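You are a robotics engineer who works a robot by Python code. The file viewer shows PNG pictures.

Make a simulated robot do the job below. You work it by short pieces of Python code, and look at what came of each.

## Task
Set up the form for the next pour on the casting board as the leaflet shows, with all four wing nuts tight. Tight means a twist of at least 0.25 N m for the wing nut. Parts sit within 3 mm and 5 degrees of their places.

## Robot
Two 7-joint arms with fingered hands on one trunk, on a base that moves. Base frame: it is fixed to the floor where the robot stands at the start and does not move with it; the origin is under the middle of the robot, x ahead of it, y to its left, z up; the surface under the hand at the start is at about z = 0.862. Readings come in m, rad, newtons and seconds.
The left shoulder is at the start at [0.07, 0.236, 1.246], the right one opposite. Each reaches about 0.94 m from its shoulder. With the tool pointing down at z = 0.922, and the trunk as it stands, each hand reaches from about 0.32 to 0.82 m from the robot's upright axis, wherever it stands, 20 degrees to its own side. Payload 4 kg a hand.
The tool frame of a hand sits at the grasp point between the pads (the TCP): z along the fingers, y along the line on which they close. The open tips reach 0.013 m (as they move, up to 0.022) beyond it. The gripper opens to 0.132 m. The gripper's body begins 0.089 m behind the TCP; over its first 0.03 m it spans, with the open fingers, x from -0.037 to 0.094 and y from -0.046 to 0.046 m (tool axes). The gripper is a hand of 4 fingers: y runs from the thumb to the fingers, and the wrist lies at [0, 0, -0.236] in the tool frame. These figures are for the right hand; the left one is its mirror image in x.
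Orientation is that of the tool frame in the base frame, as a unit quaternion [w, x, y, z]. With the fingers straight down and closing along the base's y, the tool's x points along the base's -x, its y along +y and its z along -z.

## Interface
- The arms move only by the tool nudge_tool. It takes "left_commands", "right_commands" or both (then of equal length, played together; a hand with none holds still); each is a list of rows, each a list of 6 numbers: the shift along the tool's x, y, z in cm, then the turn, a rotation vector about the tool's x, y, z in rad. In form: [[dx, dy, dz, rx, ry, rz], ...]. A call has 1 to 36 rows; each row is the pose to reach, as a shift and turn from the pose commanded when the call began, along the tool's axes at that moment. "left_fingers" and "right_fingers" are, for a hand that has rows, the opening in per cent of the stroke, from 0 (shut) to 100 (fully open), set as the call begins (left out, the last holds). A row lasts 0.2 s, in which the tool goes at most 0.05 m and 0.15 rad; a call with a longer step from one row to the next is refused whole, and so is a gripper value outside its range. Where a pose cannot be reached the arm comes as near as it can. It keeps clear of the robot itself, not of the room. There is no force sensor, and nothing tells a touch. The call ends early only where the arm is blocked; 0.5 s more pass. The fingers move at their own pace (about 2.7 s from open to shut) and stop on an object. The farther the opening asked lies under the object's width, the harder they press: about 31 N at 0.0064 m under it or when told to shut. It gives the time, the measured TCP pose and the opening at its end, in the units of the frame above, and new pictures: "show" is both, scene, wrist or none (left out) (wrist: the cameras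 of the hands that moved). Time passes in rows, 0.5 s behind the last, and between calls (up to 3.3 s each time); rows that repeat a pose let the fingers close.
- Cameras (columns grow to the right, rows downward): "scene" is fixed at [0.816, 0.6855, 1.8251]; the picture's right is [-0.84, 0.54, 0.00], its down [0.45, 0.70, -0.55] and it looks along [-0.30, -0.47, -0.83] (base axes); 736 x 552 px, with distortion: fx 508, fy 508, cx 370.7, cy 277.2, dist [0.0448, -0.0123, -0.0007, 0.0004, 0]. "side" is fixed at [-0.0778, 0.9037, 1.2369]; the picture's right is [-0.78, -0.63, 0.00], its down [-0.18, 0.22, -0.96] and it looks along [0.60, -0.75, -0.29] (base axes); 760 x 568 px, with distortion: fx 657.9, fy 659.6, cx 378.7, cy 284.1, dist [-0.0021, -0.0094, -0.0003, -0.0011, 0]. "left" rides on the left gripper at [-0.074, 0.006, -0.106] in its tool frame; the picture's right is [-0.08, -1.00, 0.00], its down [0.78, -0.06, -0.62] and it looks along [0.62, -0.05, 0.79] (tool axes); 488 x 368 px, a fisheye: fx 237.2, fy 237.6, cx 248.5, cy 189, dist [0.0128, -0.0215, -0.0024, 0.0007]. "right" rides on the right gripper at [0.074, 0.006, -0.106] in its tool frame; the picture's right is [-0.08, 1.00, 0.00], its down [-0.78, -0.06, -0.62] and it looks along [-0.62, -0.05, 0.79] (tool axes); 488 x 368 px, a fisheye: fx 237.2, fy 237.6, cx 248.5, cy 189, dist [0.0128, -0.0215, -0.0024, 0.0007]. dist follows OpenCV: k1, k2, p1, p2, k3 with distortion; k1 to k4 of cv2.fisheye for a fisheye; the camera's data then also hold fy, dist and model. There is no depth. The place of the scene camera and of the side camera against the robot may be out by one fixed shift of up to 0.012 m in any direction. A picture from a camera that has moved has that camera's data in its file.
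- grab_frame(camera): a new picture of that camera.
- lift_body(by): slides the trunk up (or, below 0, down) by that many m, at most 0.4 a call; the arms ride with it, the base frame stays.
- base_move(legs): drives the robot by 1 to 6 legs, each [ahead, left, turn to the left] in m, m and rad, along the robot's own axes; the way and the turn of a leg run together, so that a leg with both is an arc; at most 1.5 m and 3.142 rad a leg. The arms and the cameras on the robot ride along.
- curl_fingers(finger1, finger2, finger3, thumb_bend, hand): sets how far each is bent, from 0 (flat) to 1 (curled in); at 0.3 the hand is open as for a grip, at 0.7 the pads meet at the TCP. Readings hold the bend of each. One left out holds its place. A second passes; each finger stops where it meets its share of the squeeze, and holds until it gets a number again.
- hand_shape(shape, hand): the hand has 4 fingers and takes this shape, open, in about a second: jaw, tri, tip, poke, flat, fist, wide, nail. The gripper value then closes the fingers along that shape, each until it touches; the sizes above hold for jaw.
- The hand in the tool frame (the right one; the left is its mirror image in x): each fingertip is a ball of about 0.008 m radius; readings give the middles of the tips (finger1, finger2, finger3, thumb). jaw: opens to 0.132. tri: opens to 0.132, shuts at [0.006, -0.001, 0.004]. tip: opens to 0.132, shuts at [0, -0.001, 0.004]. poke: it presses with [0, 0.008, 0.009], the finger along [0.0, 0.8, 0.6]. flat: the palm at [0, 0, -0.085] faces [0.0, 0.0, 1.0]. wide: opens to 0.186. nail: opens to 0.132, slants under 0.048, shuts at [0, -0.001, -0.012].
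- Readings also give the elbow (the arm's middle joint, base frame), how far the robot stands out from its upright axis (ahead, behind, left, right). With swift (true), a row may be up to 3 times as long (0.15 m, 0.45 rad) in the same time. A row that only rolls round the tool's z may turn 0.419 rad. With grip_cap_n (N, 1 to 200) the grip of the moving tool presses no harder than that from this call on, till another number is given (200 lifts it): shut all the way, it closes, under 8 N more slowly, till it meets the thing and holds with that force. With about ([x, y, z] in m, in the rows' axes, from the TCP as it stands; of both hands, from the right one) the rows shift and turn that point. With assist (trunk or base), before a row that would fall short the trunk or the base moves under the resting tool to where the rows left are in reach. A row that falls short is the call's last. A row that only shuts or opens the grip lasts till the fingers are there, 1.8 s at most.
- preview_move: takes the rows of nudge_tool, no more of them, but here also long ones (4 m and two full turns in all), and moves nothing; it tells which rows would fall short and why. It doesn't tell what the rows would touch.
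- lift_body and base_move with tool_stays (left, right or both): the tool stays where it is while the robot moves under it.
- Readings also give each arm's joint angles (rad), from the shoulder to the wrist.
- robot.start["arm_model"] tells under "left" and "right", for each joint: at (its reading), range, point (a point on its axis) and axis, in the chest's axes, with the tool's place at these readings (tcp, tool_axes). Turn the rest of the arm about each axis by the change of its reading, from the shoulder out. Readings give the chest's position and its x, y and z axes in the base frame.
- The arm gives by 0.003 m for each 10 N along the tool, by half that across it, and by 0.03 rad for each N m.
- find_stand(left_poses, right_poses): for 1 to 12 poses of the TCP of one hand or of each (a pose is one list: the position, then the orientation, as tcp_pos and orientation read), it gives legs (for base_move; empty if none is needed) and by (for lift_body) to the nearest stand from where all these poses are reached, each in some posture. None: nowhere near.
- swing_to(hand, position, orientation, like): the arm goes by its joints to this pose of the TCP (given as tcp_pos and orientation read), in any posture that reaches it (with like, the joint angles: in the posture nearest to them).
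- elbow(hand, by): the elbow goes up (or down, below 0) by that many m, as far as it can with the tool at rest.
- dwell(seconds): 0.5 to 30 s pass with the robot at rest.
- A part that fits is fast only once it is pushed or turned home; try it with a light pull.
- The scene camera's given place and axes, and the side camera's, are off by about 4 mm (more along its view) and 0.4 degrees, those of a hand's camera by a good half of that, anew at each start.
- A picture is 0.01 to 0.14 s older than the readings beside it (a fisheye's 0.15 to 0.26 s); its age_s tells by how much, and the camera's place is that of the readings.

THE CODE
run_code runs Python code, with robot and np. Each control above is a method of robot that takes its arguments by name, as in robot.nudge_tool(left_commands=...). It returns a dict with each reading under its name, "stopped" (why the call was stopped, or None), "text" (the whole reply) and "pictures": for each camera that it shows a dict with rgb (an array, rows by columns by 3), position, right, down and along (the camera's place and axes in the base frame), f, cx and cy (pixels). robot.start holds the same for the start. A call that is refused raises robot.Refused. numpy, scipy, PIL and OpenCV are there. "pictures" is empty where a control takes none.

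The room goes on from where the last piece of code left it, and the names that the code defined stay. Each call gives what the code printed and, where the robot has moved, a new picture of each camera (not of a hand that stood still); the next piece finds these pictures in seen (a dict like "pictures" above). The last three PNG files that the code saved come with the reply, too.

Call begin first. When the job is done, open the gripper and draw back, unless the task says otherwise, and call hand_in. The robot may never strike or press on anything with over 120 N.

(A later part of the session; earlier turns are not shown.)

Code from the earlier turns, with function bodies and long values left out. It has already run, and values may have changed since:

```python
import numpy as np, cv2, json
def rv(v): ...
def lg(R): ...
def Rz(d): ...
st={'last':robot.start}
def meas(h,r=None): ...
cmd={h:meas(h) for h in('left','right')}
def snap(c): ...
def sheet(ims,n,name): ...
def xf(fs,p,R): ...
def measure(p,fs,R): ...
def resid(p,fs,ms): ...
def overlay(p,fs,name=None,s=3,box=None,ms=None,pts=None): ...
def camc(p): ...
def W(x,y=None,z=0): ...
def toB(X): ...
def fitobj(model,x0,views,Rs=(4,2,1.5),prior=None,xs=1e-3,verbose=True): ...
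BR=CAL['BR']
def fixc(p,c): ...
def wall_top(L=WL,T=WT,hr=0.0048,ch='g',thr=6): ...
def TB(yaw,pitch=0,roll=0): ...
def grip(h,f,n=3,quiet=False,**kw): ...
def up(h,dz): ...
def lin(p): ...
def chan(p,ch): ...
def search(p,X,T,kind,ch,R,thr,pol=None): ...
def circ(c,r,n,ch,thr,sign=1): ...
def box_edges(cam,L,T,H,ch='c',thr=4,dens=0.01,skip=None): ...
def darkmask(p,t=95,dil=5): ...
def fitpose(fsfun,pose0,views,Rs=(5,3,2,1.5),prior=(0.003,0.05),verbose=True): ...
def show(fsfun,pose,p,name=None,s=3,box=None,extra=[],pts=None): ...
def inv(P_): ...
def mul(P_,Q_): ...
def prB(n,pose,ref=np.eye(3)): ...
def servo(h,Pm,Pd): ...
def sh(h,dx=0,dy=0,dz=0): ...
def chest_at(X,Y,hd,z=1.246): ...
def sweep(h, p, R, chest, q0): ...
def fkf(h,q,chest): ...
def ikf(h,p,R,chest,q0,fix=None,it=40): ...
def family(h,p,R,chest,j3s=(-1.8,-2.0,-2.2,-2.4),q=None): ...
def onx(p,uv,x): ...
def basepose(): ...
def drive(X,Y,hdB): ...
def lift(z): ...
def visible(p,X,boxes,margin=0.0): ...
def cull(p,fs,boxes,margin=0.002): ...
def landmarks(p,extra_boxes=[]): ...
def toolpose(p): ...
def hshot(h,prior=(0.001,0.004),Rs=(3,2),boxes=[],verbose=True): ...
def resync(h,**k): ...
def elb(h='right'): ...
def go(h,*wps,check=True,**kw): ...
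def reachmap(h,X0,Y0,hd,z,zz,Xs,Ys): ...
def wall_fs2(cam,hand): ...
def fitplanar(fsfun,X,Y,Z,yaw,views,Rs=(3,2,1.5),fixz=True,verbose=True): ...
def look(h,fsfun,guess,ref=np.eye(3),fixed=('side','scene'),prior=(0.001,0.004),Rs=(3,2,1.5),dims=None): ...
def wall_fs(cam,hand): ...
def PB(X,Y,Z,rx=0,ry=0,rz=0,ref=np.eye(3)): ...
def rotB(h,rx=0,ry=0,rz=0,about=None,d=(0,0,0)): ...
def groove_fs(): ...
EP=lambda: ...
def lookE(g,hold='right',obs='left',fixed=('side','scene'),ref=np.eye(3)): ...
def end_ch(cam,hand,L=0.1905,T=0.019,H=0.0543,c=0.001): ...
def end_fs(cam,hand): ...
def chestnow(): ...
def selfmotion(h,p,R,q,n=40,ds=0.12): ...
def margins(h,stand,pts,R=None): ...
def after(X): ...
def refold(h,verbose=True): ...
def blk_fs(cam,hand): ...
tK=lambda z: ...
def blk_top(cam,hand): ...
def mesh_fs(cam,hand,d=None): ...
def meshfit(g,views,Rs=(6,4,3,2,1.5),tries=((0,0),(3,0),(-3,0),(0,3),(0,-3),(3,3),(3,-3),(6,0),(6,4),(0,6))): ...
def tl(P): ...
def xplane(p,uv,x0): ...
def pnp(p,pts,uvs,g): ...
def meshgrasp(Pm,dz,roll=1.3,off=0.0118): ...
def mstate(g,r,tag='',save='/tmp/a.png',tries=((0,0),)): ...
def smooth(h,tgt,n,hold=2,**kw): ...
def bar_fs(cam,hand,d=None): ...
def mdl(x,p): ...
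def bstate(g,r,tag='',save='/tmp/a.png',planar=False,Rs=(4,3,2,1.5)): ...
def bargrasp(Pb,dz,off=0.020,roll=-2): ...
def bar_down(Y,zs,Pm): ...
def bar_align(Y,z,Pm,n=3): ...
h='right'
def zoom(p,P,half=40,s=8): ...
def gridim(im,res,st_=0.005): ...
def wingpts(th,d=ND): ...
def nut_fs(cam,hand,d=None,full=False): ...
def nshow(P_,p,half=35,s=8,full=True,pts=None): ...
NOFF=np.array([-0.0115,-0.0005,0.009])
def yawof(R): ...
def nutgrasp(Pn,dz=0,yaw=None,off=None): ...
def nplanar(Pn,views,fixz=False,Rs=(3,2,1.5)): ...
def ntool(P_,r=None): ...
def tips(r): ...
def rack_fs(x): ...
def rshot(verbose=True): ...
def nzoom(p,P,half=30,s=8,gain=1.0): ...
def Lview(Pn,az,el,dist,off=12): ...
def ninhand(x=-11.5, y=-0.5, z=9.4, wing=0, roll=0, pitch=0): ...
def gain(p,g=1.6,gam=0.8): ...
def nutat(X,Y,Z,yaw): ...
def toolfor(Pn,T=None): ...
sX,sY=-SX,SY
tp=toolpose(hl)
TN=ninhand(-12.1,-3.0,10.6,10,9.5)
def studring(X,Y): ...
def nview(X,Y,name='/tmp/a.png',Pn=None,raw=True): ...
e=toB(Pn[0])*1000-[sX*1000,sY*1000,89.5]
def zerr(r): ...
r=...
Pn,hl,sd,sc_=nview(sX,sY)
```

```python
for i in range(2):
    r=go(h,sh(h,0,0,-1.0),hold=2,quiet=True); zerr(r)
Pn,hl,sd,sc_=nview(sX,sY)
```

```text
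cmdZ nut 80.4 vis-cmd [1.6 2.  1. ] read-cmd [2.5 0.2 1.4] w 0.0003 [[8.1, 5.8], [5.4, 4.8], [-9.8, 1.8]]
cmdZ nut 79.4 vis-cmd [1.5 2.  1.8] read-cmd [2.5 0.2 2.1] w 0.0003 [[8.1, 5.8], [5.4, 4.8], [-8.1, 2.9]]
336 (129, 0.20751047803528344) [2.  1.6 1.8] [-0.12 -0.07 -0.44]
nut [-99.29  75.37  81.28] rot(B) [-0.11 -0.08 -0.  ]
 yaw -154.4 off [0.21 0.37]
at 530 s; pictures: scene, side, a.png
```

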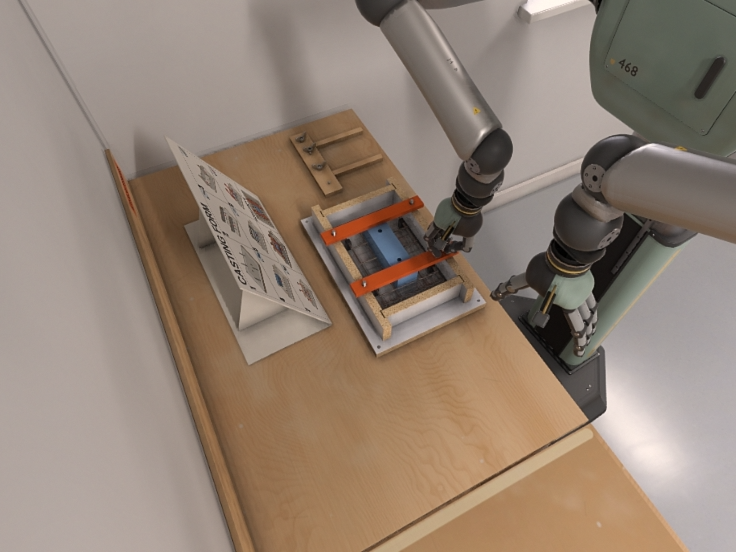

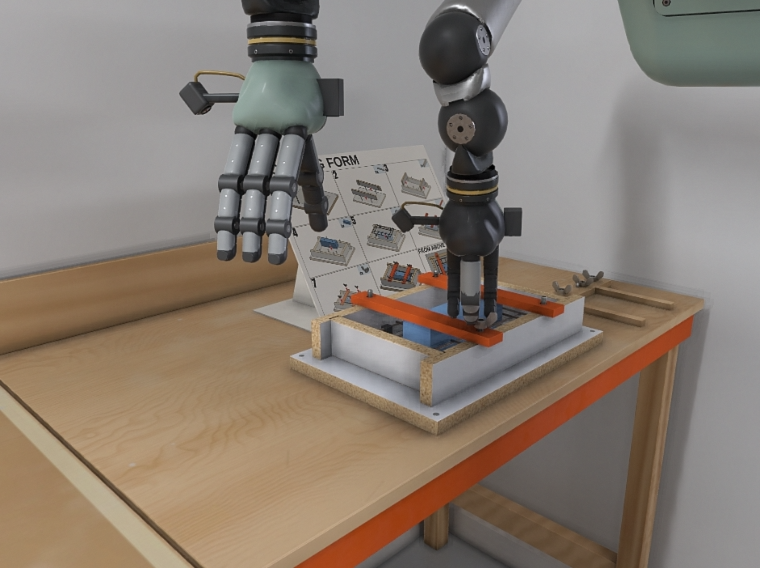

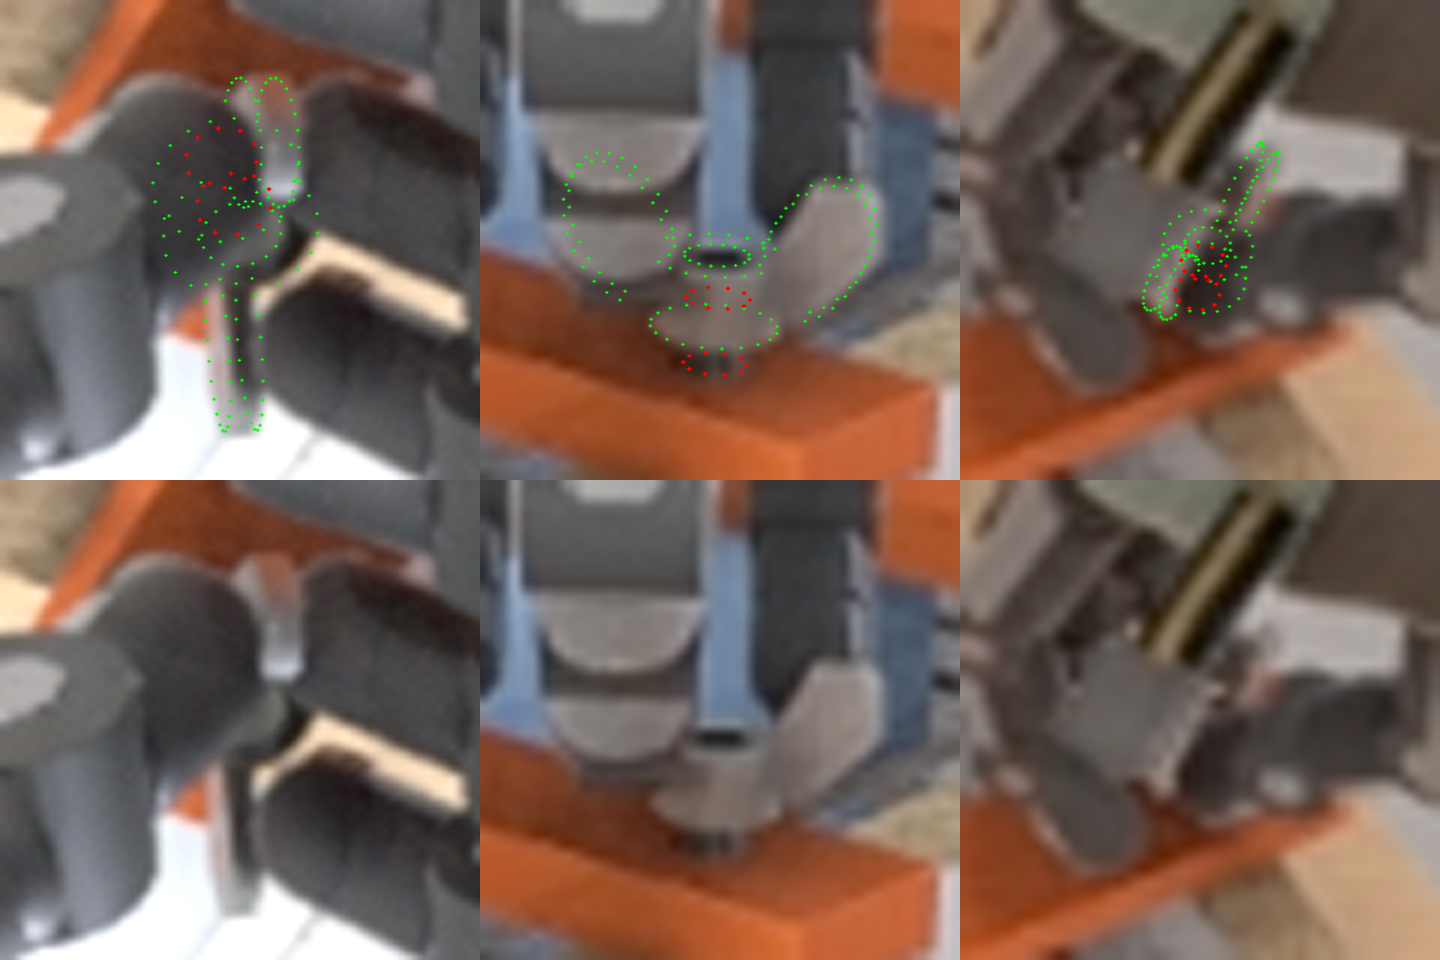

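```python
def turn(ax,deg,dz=0,hold=2,rs=0.14,**kw):
    n=int(np.ceil(abs(np.radians(deg))/rs)); p0,R0_=cmd[h]
    wps=[(ax+Rz(deg*k/n)@(p0-ax)+[0,0,dz/1000*k/n],Rz(deg*k/n)@R0_) for k in range(1,n+1)]
    return go(h,*wps,step=0.05,rstep=0.15,hold=hold,**kw)
AX=mul(cmd[h],TN)[0]; print(toB(AX))
r=turn(AX,-90,-0.2); zerr(r)
Pn,hl,sd,sc_=nview(sX,sY)
```

```text
[-0.1008  0.0733  0.0794]
t=532.7 right: p=[0.3241 0.2133 0.9598] err_mm=[1.1 1.8 1.1] rot_err=[-0.11  0.17 -0.36] w=0.0003 elbow=[0.3408, -0.0232, 1.3917] q=[1.548, 0.527, -2.039, 2.035, -1.218, -0.079, -0.627] chestz=1.4125
cmdZ nut 79.2 vis-cmd [2.9 2.  1.2] read-cmd [0.9 1.9 1.1] w 0.0003 [[6.7, 5.5], [6.9, 4.8], [-10.1, 2.7]]
340 (67, 0.26489084293888443) [2.4 1.  1.3] [ 0.02  0.07 -0.35]
nut [-98.27  74.98  80.63] rot(B) [0.02 0.07 0.  ]
 yaw 115.6 off [ 1.23 -0.02]
at 533 s; pictures: scene, right, side, a.png
```

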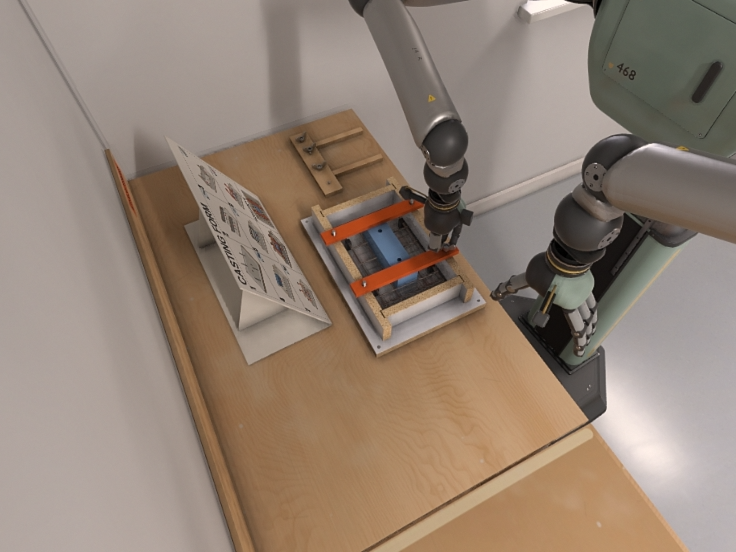

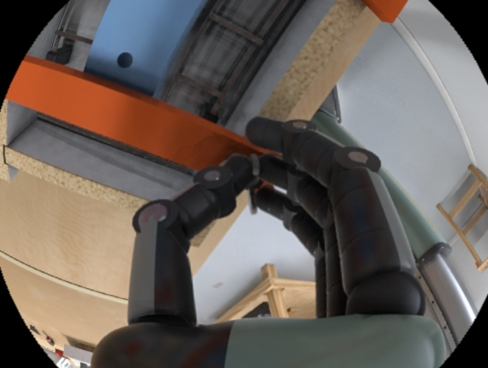

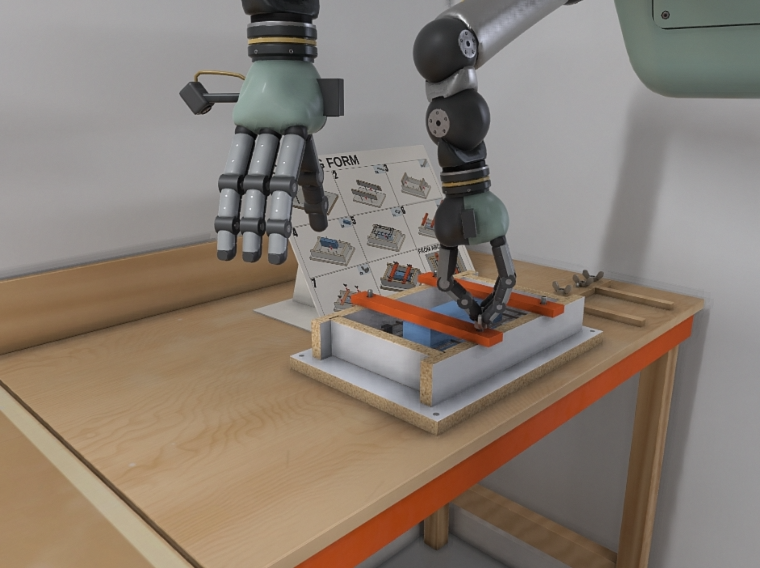

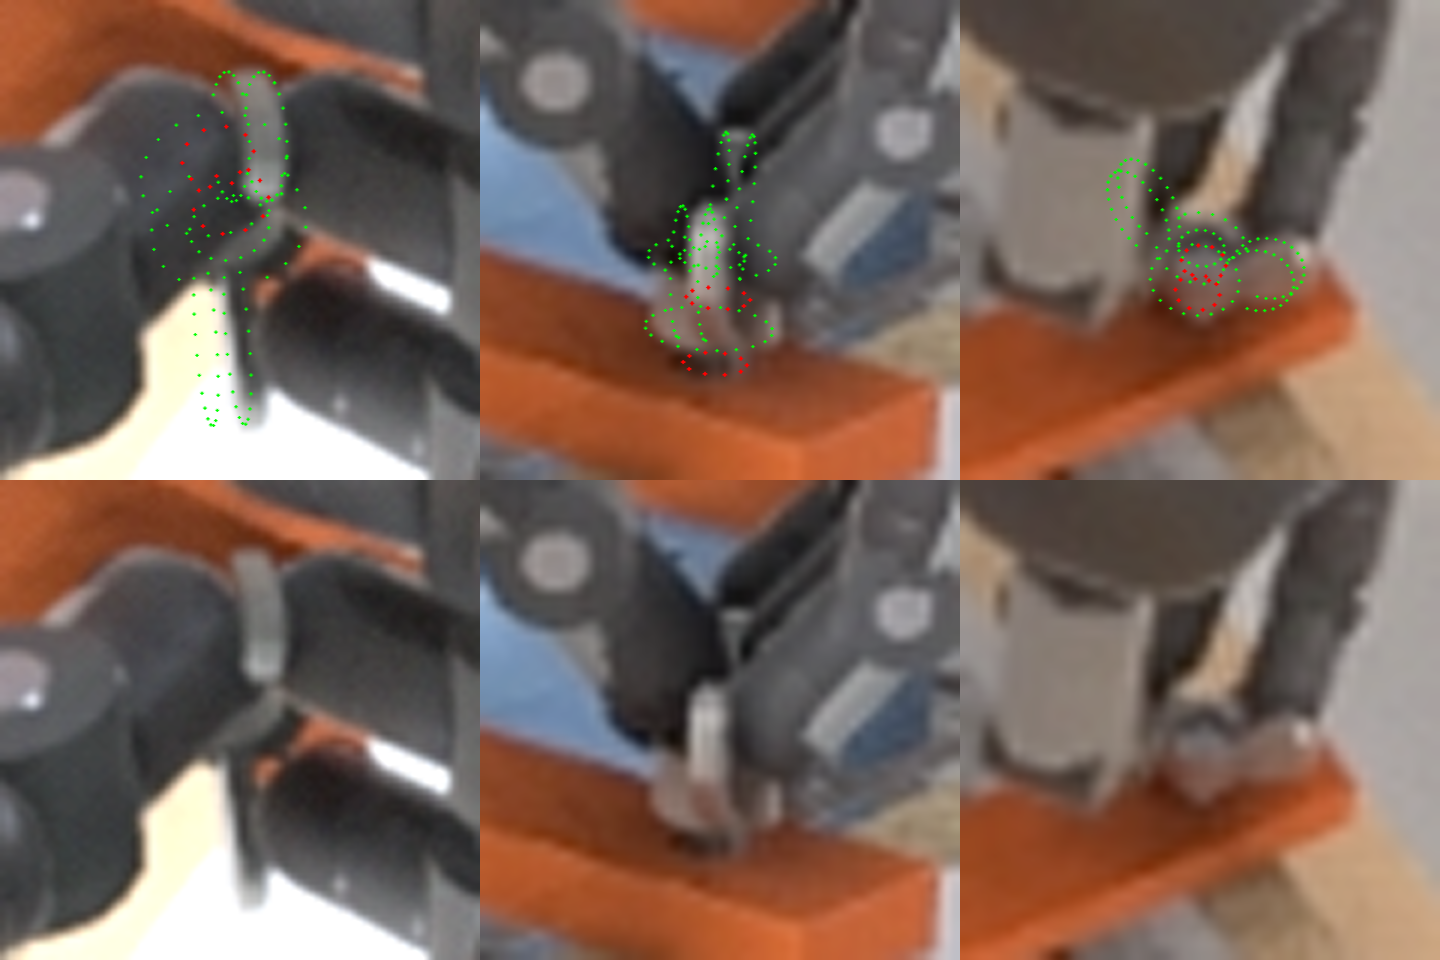

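```python
r=turn(AX,-160,-0.5); zerr(r)
Pn,hl,sd,sc_=nview(sX,sY,raw=False)
r=go(h,sh(h,0,0,3.5),step=0.0012,hold=2,quiet=True); zerr(r)
Pn2,hl,sd,sc_=nview(sX,sY,'/tmp/b.png',Pn=Pn,raw=False)
```

```text
t=537.2 right: p=[0.3099 0.2311 0.9581] err_mm=[ 0.9 -0.6 -0.1] rot_err=[ 0.01 -0.08 -0.43] w=0.0003 elbow=[0.2966, -0.0766, 1.3339] q=[1.309, 0.716, -1.847, 2.285, -1.222, -0.565, 2.175] chestz=1.4113
cmdZ nut 78.7 vis-cmd [0.9 1.2 0.2] read-cmd [ 0.9 -0.5 -0.1] w 0.0003 [[6.7, 5.5], [6.9, 4.8], [-10.1, 2.7]]
344 (212, 0.1791462605983326) [ 0.7  1.3 -0. ] [-0.05 -0.19 -0.06]
nut [-99.84  74.6   79.01] rot(B) [-0.03 -0.19  0.  ]
 yaw -44.1 off [-0.34 -0.4 ]
cmdZ nut 82.2 vis-cmd [ 1.4  1.2 -1.3] read-cmd [ 1.4  2.  -1.5] w 0.0003 [[7.8, 6.1], [6.9, 4.8], [-10.3, 4.4]]
348 (210, 0.1567555068982437) [ 1.1  1.3 -1.7] [-0.12 -0.23 -0.08]
nut [-99.84  74.6   79.01] rot(B) [-0.03 -0.19  0.  ]
 yaw -44.1 off [-0.34 -0.4 ]
at 538 s; pictures: scene, right, side, a.png, b.png
```

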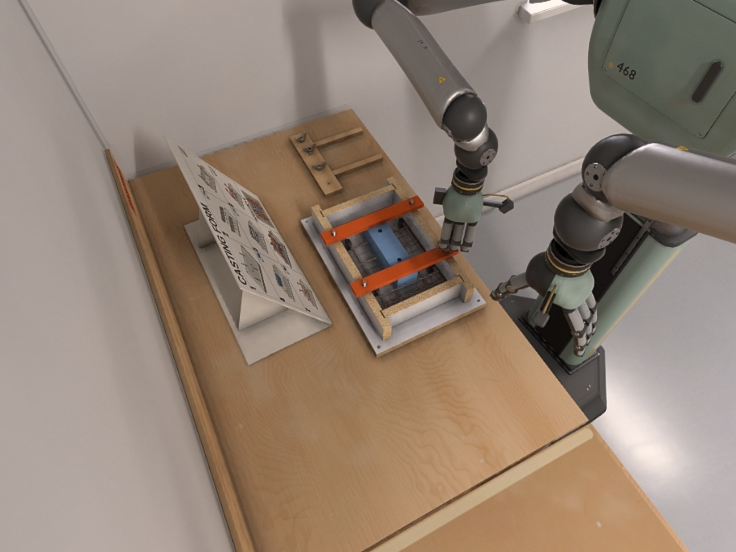

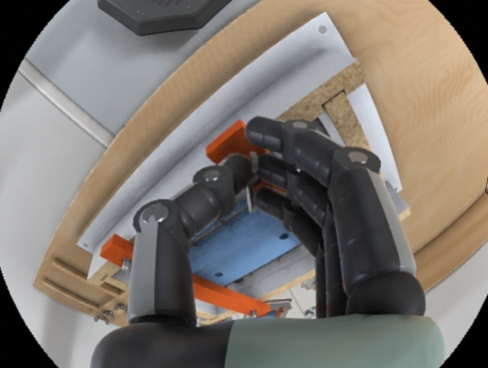

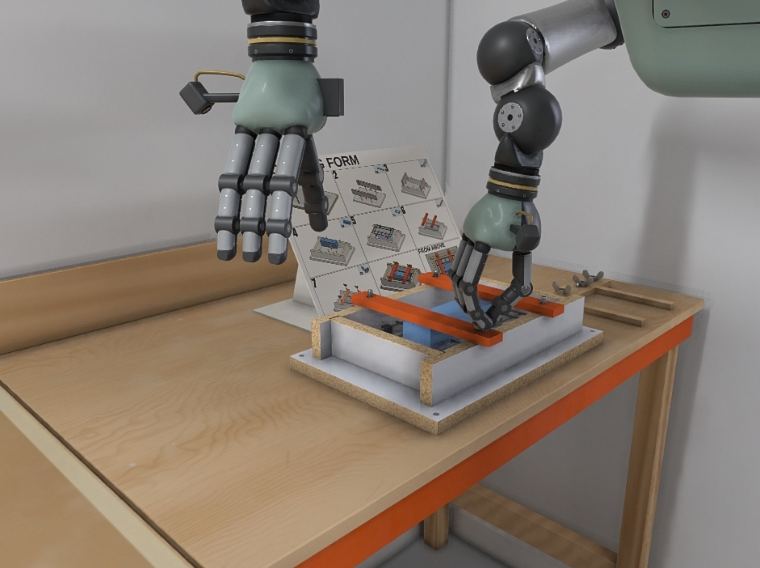

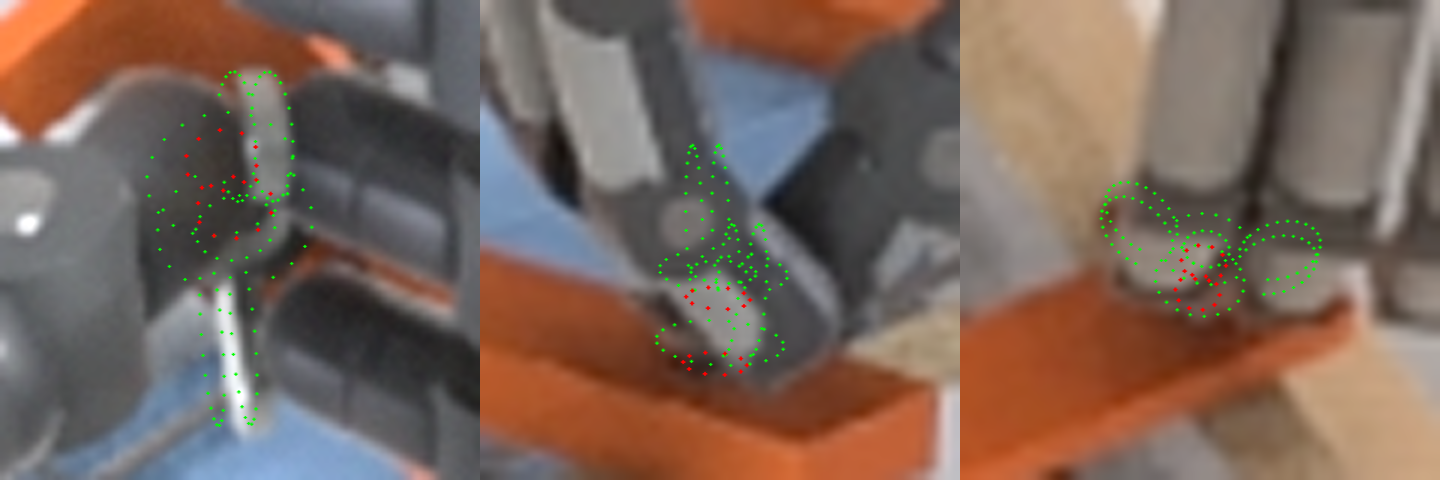

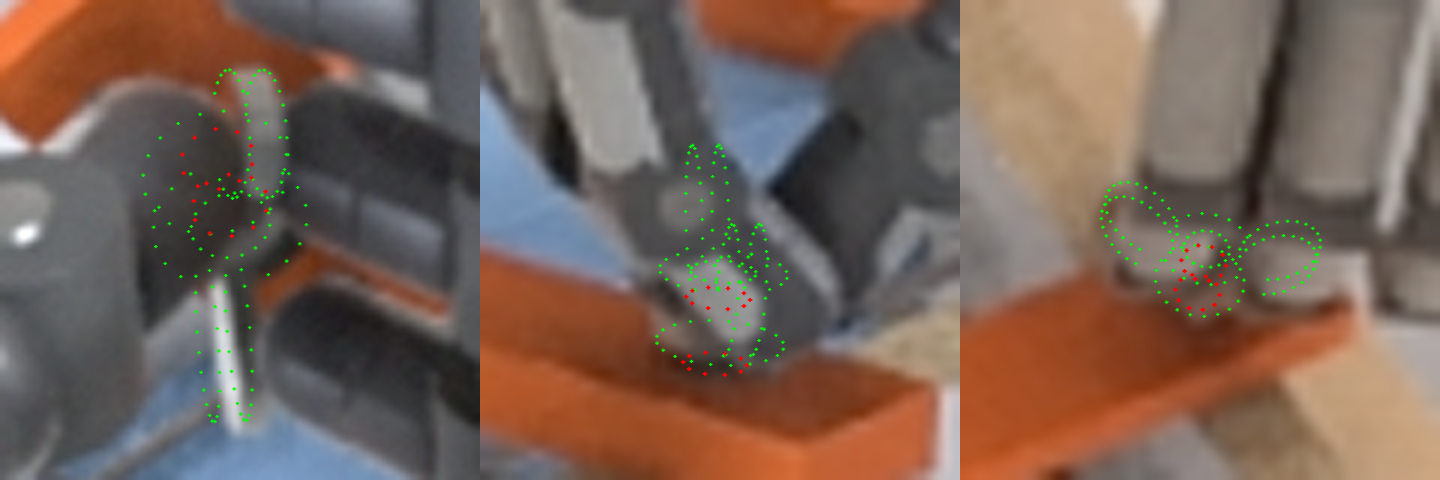

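```python
r=go(h,sh(h,0,0,-2),quiet=True)
r=grip(h,30,n=4,grip_cap_n=200)
r=go(h,up(h,0.025),step=0.012,quiet=True)
refold(h)
Pn=nutat(sX,sY,0.0795,140)
r=go(h,nutgrasp(Pn,0.025,yaw=40),nutgrasp(Pn,0.025,yaw=140),rstep=0.15,hold=3)
def studnut(X,Y,Z,yaw,views,Rs=(4,3,2,1.5),yaws=(0,)):
    best=None
    for dy in yaws:
        def mdl(x,p): return xf(nut_fs(0,0),W(X,Y,x[0]),BR@rv([0,0,x[1]]))
        x=fitobj(mdl,[Z,np.radians(yaw+dy)],views,Rs=Rs,verbose=False)
        sc=sum((np.abs(resid(p,mdl(x,p),measure(p,mdl(x,p),1.5)))<0.7).sum() for p in views)
        if best is None or sc>best[0]: best=(sc,x)
    x=best[1]; print('nut Z',round(x[0]*1000,2),'yaw',round(np.degrees(x[1]),1),'score',best[0]); return nutat(X,Y,x[0],np.degrees(x[1]))
hl=hshot(h); sd=fixc(snap('side'),'side')
Pn=studnut(sX,sY,0.0795,140,[hl,sd],yaws=(-8,0,8))
Pn,hl,sd,sc_=nview(sX,sY,Pn=Pn)
```

```text
w 0.0388 [[0.0233, 0.0291, 0.0051], [-0.0003, 0.0281, 0.0049], [-0.0225, 0.0272, 0.0052], [-0.0005, -0.0288, 0.0042]] [0.58, 0.58, 0.58, 0.58]
refold right 25 [1.7 0.3 1.1] [ 0.04 -0.2  -0.28]
t=547.6 right: p=[0.3271 0.2161 0.9822] err_mm=[ 0.2  0.3 -0.2] rot_err=[ 0.04  0.11 -0.03] w=0.0386 elbow=[0.3341, -0.0419, 1.4103] q=[1.641, 0.583, -2.061, 2.22, -1.169, -0.22, -0.775] chestz=1.4038
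351 (84, 0.2097676362750674) [2.6 0.5 0.1] [0.24 0.59 0.09]
nut Z 79.72 yaw 139.9 score 64
353 (80, 0.1838921458420839) [2.7 0.4 0.1] [0.28 0.61 0.09]
nut [-99.5   75.    79.72] rot(B) [ 0.  0. -0.]
 yaw 139.9 off [0. 0.]
at 548 s; pictures: scene, right, side, a.png
```

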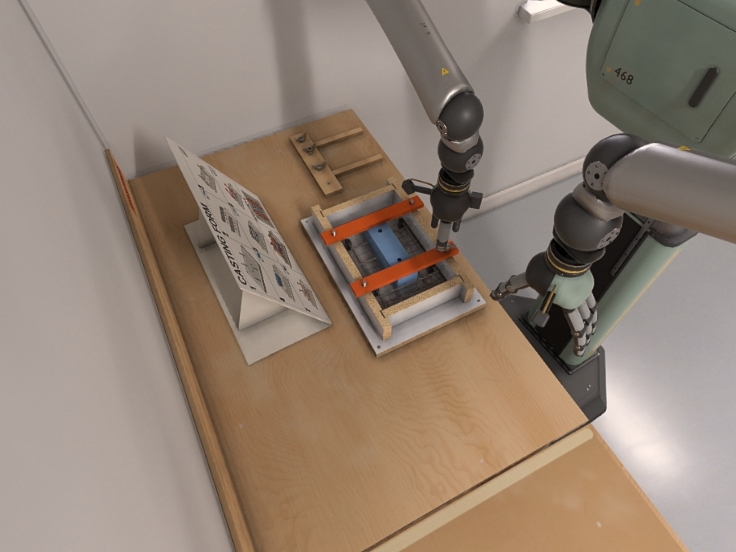

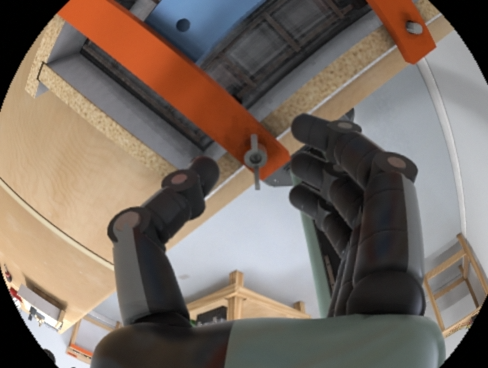

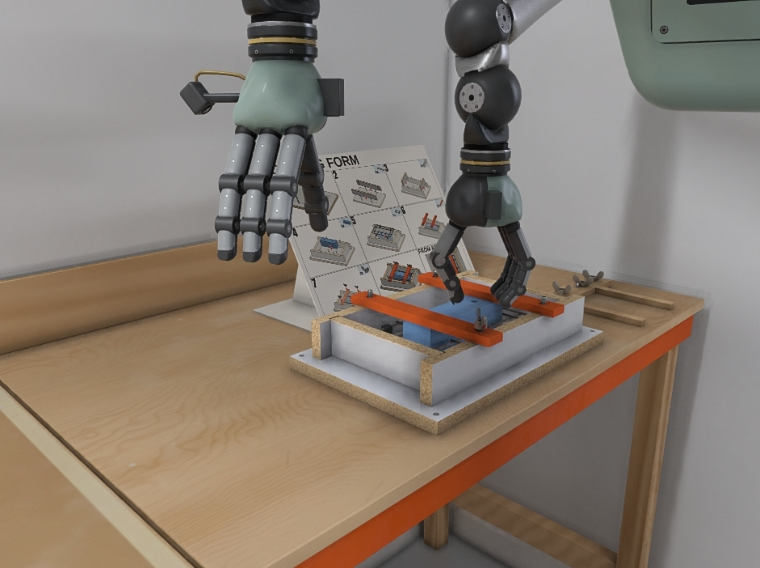

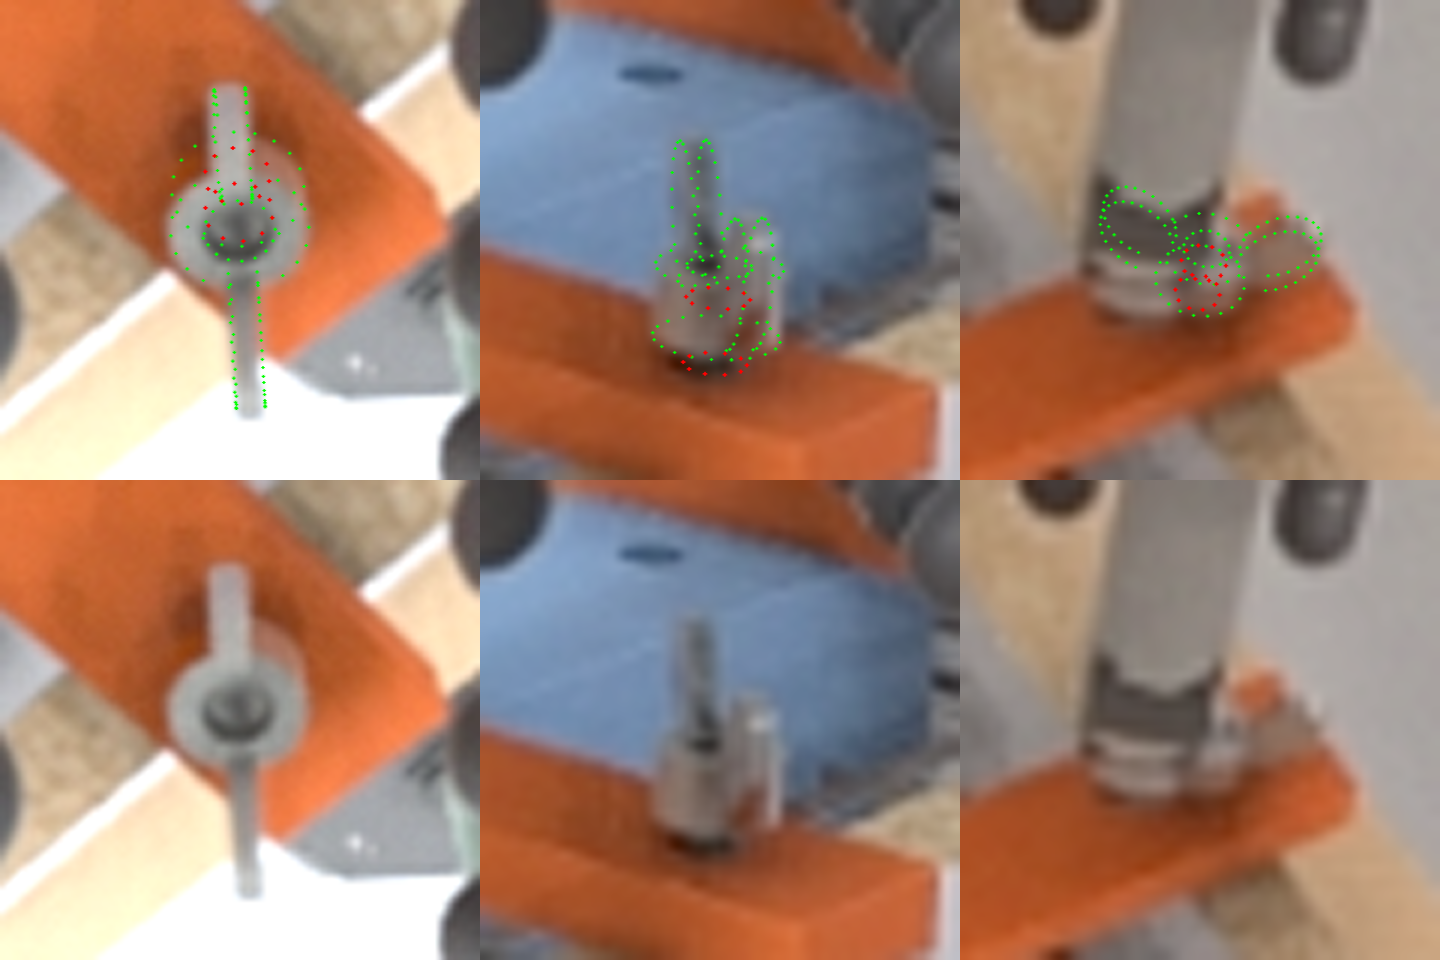

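```python
DL=[np.array([-0.0018,-0.0003,0.0])]
def cmdoff(hl):
    tp=toolpose(hl); DL.append(cmd[h][0]-tp[0]); return np.mean(DL[-6:],0)
def fstate(r): 
    t=1000*np.array(r[h+'_fingertips']); return f"f2 {t[1,1]:.1f} f3 {t[2,1]:.1f} th {t[3,1]:.1f},{t[3,2]:.1f}"
def yerr():
    return np.degrees(lg(meas(h)[1]@cmd[h][1].T))[2]
dl=cmdoff(hl); print(dl*1000)
g=nutgrasp(Pn,0.0005); g=(g[0]+dl,g[1]); AX=Pn[0]+dl
r=go(h,g,f=18,step=0.008,hold=1,quiet=True)
r=grip(h,0,n=4); ims=[]
def handcrop(half=40,s=5):
    p=camc(snap(h)); return zoom(gain(p),cmd[h][0]+cmd[h][1]@NOFF,half,s)[0]
ims.append(handcrop()); zerr(r)
for i in range(3):
    r=turn(AX,-60,-0.3,quiet=True); print(round(yawof(cmd[h][1])+180),fstate(r),'yaw err',round(yerr(),2)); zerr(r); ims.append(handcrop())
sheet(ims,4,'/tmp/a.png')
```

```text
[-1.6339 -0.5767 -0.4315]
w 0.0 [[0.023, -0.008, -0.0014], [0.0, 0.0075, 0.0051], [-0.0235, 0.0031, 0.0042], [0.0001, -0.0068, 0.0022]] [0.78, 0.7, 0.72, 0.7]
cmdZ nut 78.2 vis-cmd [ 1.   1.2 -0.2] read-cmd [-0.8  0.5 -0.8] w 0.0 [[7.5, 5.1], [3.1, 4.2], [-6.8, 2.2]]
80 f2 8.3 f3 1.8 th -5.5,1.1 yaw err -0.14
cmdZ nut 77.9 vis-cmd [ 1.5  2.1 -0.2] read-cmd [ 1.   0.6 -0.5] w 0.0 [[8.3, 4.9], [1.8, 3.5], [-5.5, 1.1]]
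20 f2 9.0 f3 3.3 th -5.5,1.1 yaw err -0.05
cmdZ nut 77.6 vis-cmd [2.8 1.4 0.3] read-cmd [2.1 1.5 1. ] w 0.0 [[9.0, 5.6], [3.3, 3.8], [-5.5, 1.1]]
320 f2 9.0 f3 2.8 th -5.5,1.1 yaw err -0.09
cmdZ nut 77.3 vis-cmd [ 2.3 -0.3 -0.3] read-cmd [ 1.8 -1.6  1. ] w 0.0 [[9.0, 5.6], [2.8, 5.2], [-5.5, 1.1]]
at 558 s; pictures: scene, right, side, a.png
```

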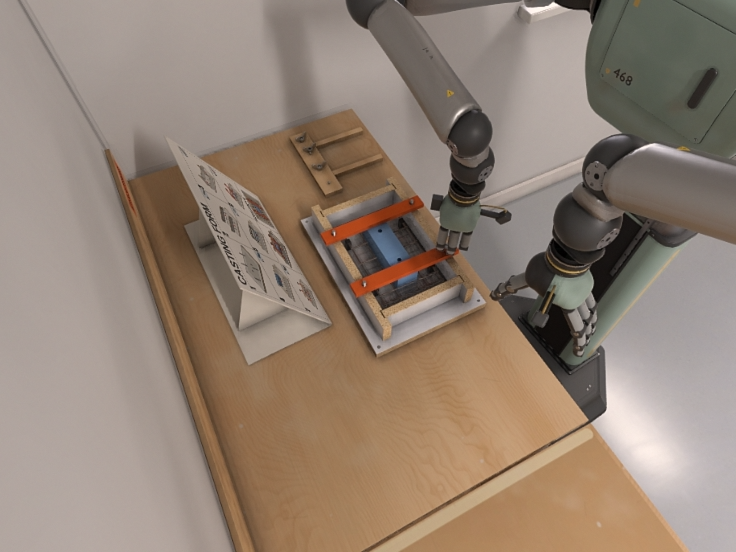

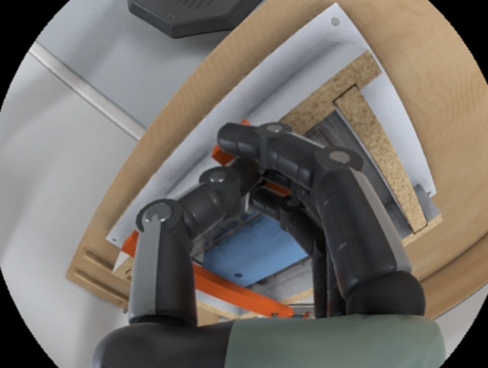

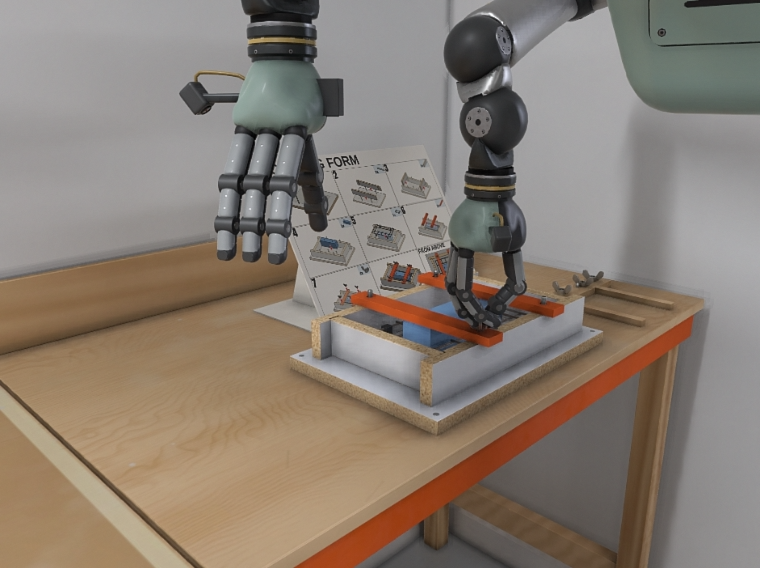

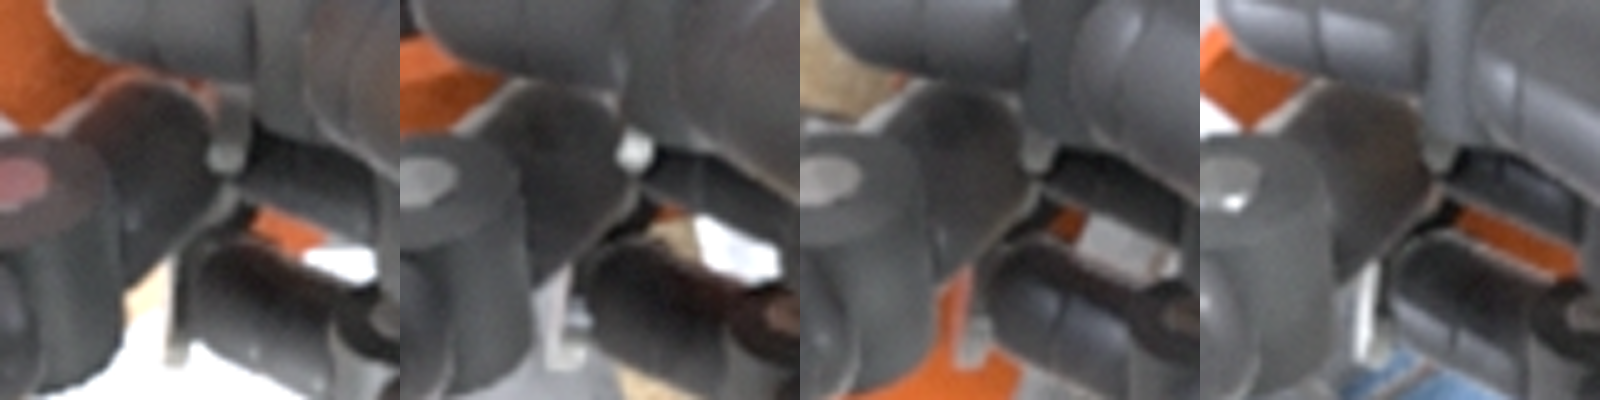

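```python
def hyaw(): return cmd_yaw[0]
def j7(): return st['last']['right_joint angles'][6]
def toolyaw():
    y=(yawof(cmd[h][1])+180)%360          # TB yaw in [0,360)
    est=100-np.degrees(j7())
    return y+360*np.round((est-y)/360)
def release_and_measure(X,Y,Z,yaw_guess,yaws=(-12,-6,0,6,12),show_=False):
    r=grip(h,30,n=4,quiet=True,grip_cap_n=200)
    y0=toolyaw(); gy=(yaw_guess-110)%180+110      # 110..290
    if gy>250: gy-=180
    Pn=nutat(X,Y,Z,gy); dl=np.mean(DL[-6:],0)
    def at(y): g=nutgrasp(Pn,0.022,yaw=y); return (g[0]+dl,g[1])
    go(h,up(h,0.02),step=0.02,quiet=True)
    n=max(1,int(np.ceil(abs(gy-y0)/80)))
    r=go(h,*[at(y0+(gy-y0)*k/n) for k in range(1,n+1)],step=0.04,rstep=0.149,hold=3,quiet=True)
    hl=hshot(h,verbose=False); sd=fixc(snap('side'),'side')
    Pn=studnut(X,Y,Z,gy,[hl,sd],yaws=yaws); cmdoff(hl)
    y=yawof(Pn[1]); y+=360*np.round((gy-y)/360)
    if show_: sheet([nshow(Pn,gain(hl,1.3),40,5),nshow(Pn,gain(sd,1.3),20,10)],2,'/tmp/b.png')
    return Pn,y
def stroke(Pn,y,yend=-50,seg_=45,off=None,lim=(11.0,-12.5),ims=None):
    dl=np.mean(DL[-6:],0); g=nutgrasp(Pn,0.0005,yaw=y,off=off); g=(g[0]+dl,g[1]); AX=Pn[0]+dl
    go(h,g,f=18,step=0.011,hold=1,quiet=True); r=grip(h,0,n=4,quiet=True); print(' grip',fstate(r))
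    n=int(np.ceil((y-yend)/seg_)); d=(y-yend)/n
    for i in range(n):
        r=turn(AX,-d,-d/360*1.7,quiet=True,hold=1); y-=d; t=1000*np.array(r[h+'_fingertips'])
        print(' ',round(y),fstate(r),'yaw err',round(yerr(),2))
        if ims is not None: ims.append(handcrop())
        if t[2,1]>lim[0] or t[3,1]<lim[1]: return y,True,AX
    return y,False,AX
Pn,y=release_and_measure(sX,sY,0.0787,-40-15,show_=True)
ims=[]; y,stall,AX=stroke(Pn,y,ims=ims); sheet(ims,len(ims),'/tmp/a.png'); print(stall)
```

```text
nut Z 79.11 yaw 123.3 score 88
 grip f2 10.2 f3 3.3 th -5.6,2.2
  80 f2 10.2 f3 3.3 th -5.6,2.2 yaw err -0.23
  37 f2 8.8 f3 3.3 th -5.6,2.2 yaw err 0.16
  -7 f2 8.8 f3 3.3 th -5.6,2.2 yaw err -0.01
  -50 f2 9.9 f3 3.3 th -5.6,2.2 yaw err 0.33
False
at 575 s; pictures: scene, right, side, b.png, a.png
```

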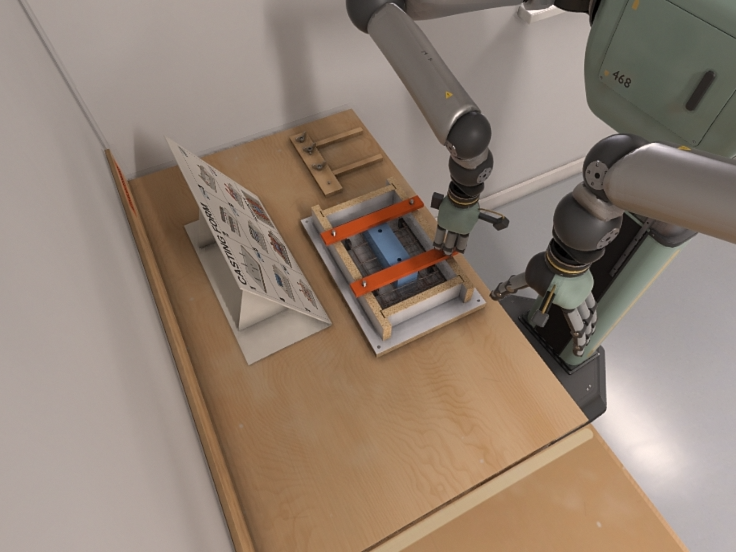

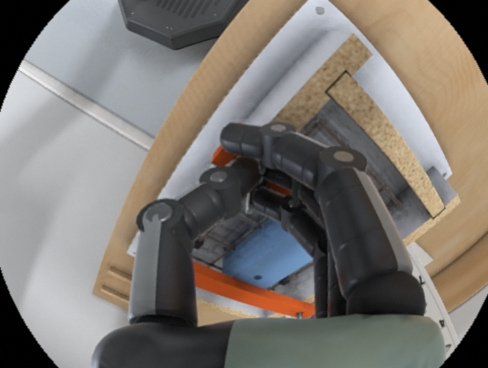

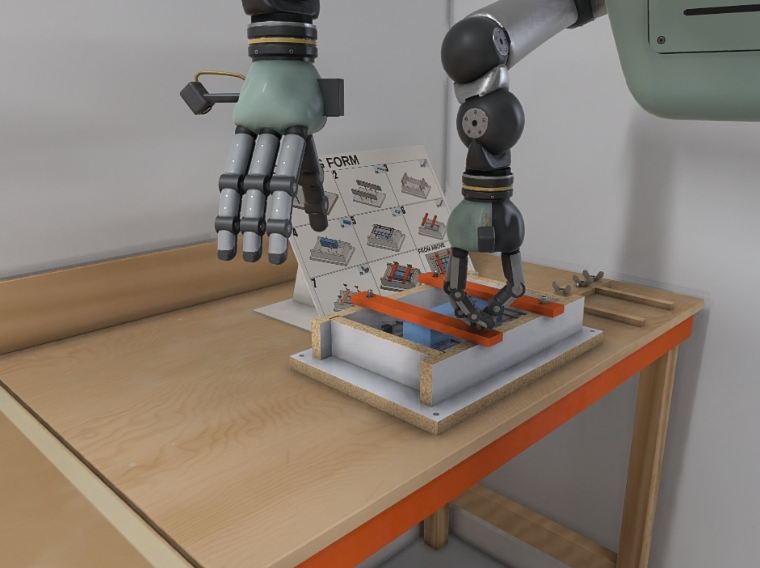

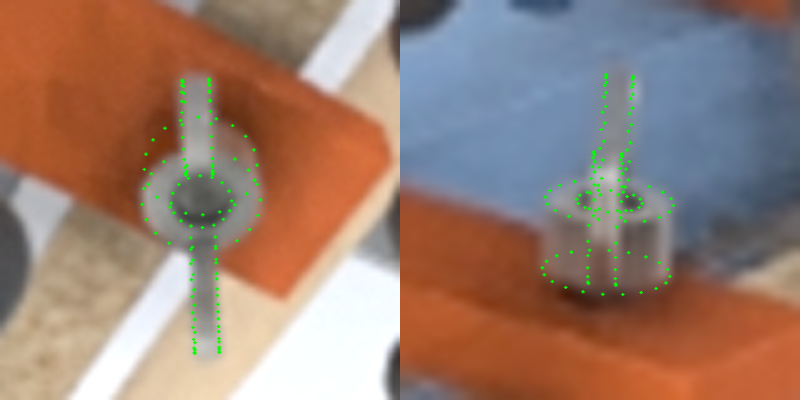

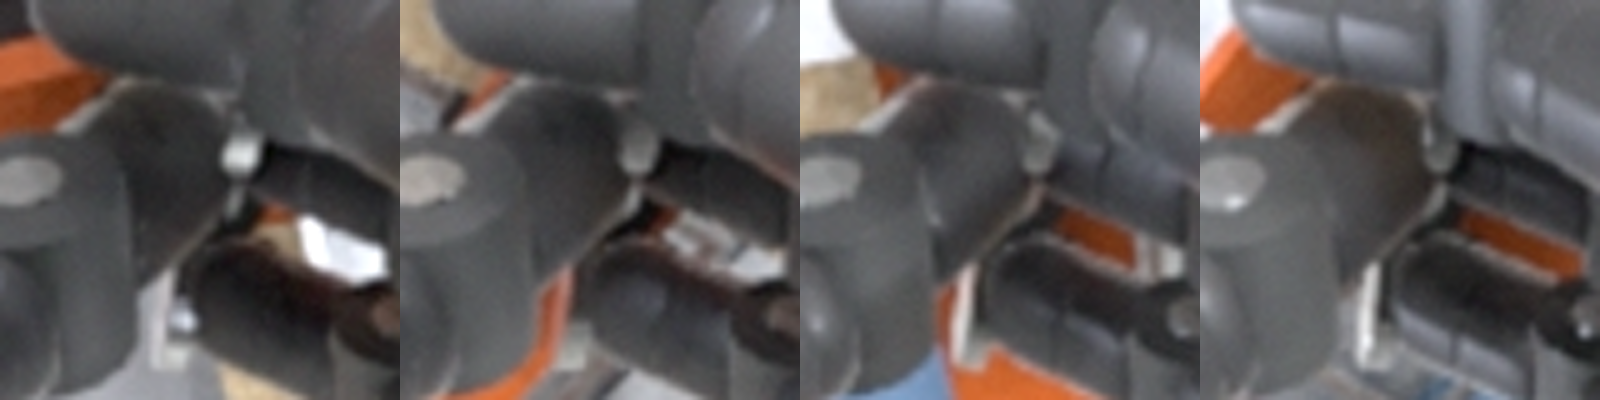

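```python
for k in range(3):
    Pn,y=release_and_measure(sX,sY,toB(Pn[0])[2]-0.0006,y-16,show_=True)
    ims=[]; y,stall,AX=stroke(Pn,y,ims=ims,seg_=30)
    if stall: break
sheet(ims,3,'/tmp/a.png'); print(stall)
```

```text
nut Z 78.9 yaw 113.5 score 66
 grip f2 10.6 f3 3.0 th -4.8,1.7
  86 f2 10.6 f3 3.0 th -4.8,1.7 yaw err -0.03
  59 f2 8.6 f3 3.0 th -4.8,1.7 yaw err 0.11
  32 f2 8.6 f3 2.7 th -4.8,1.7 yaw err -0.0
  4 f2 8.6 f3 2.7 th -4.8,1.7 yaw err 0.2
  -23 f2 9.7 f3 3.8 th -4.8,1.7 yaw err 0.02
  -50 f2 8.6 f3 3.8 th -4.8,1.7 yaw err 0.07
nut Z 77.92 yaw 114.4 score 68
 grip f2 8.4 f3 1.3 th -6.4,0.7
  87 f2 8.4 f3 1.6 th -6.7,1.6 yaw err 0.15
  60 f2 8.4 f3 1.6 th -6.7,1.6 yaw err 0.25
  32 f2 8.4 f3 1.6 th -6.7,1.6 yaw err -0.11
  5 f2 8.4 f3 2.7 th -6.7,1.6 yaw err 0.23
  -23 f2 8.4 f3 2.7 th -6.7,1.6 yaw err 0.33
  -50 f2 8.4 f3 2.7 th -6.7,1.6 yaw err -0.08
nut Z 77.5 yaw 113.5 score 71
 grip f2 10.1 f3 3.3 th -5.4,2.1
  86 f2 9.9 f3 3.4 th -5.4,2.1 yaw err 0.15
  59 f2 9.9 f3 3.4 th -5.4,2.1 yaw err 0.28
  32 f2 9.9 f3 4.0 th -5.4,2.1 yaw err 0.12
  4 f2 9.9 f3 3.9 th -5.4,2.1 yaw err 0.09
  -23 f2 9.9 f3 3.9 th -5.4,2.1 yaw err -0.12
  -50 f2 9.9 f3 3.9 th -5.4,2.1 yaw err -0.08
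False
at 631 s; pictures: scene, side, b.png, a.png
```

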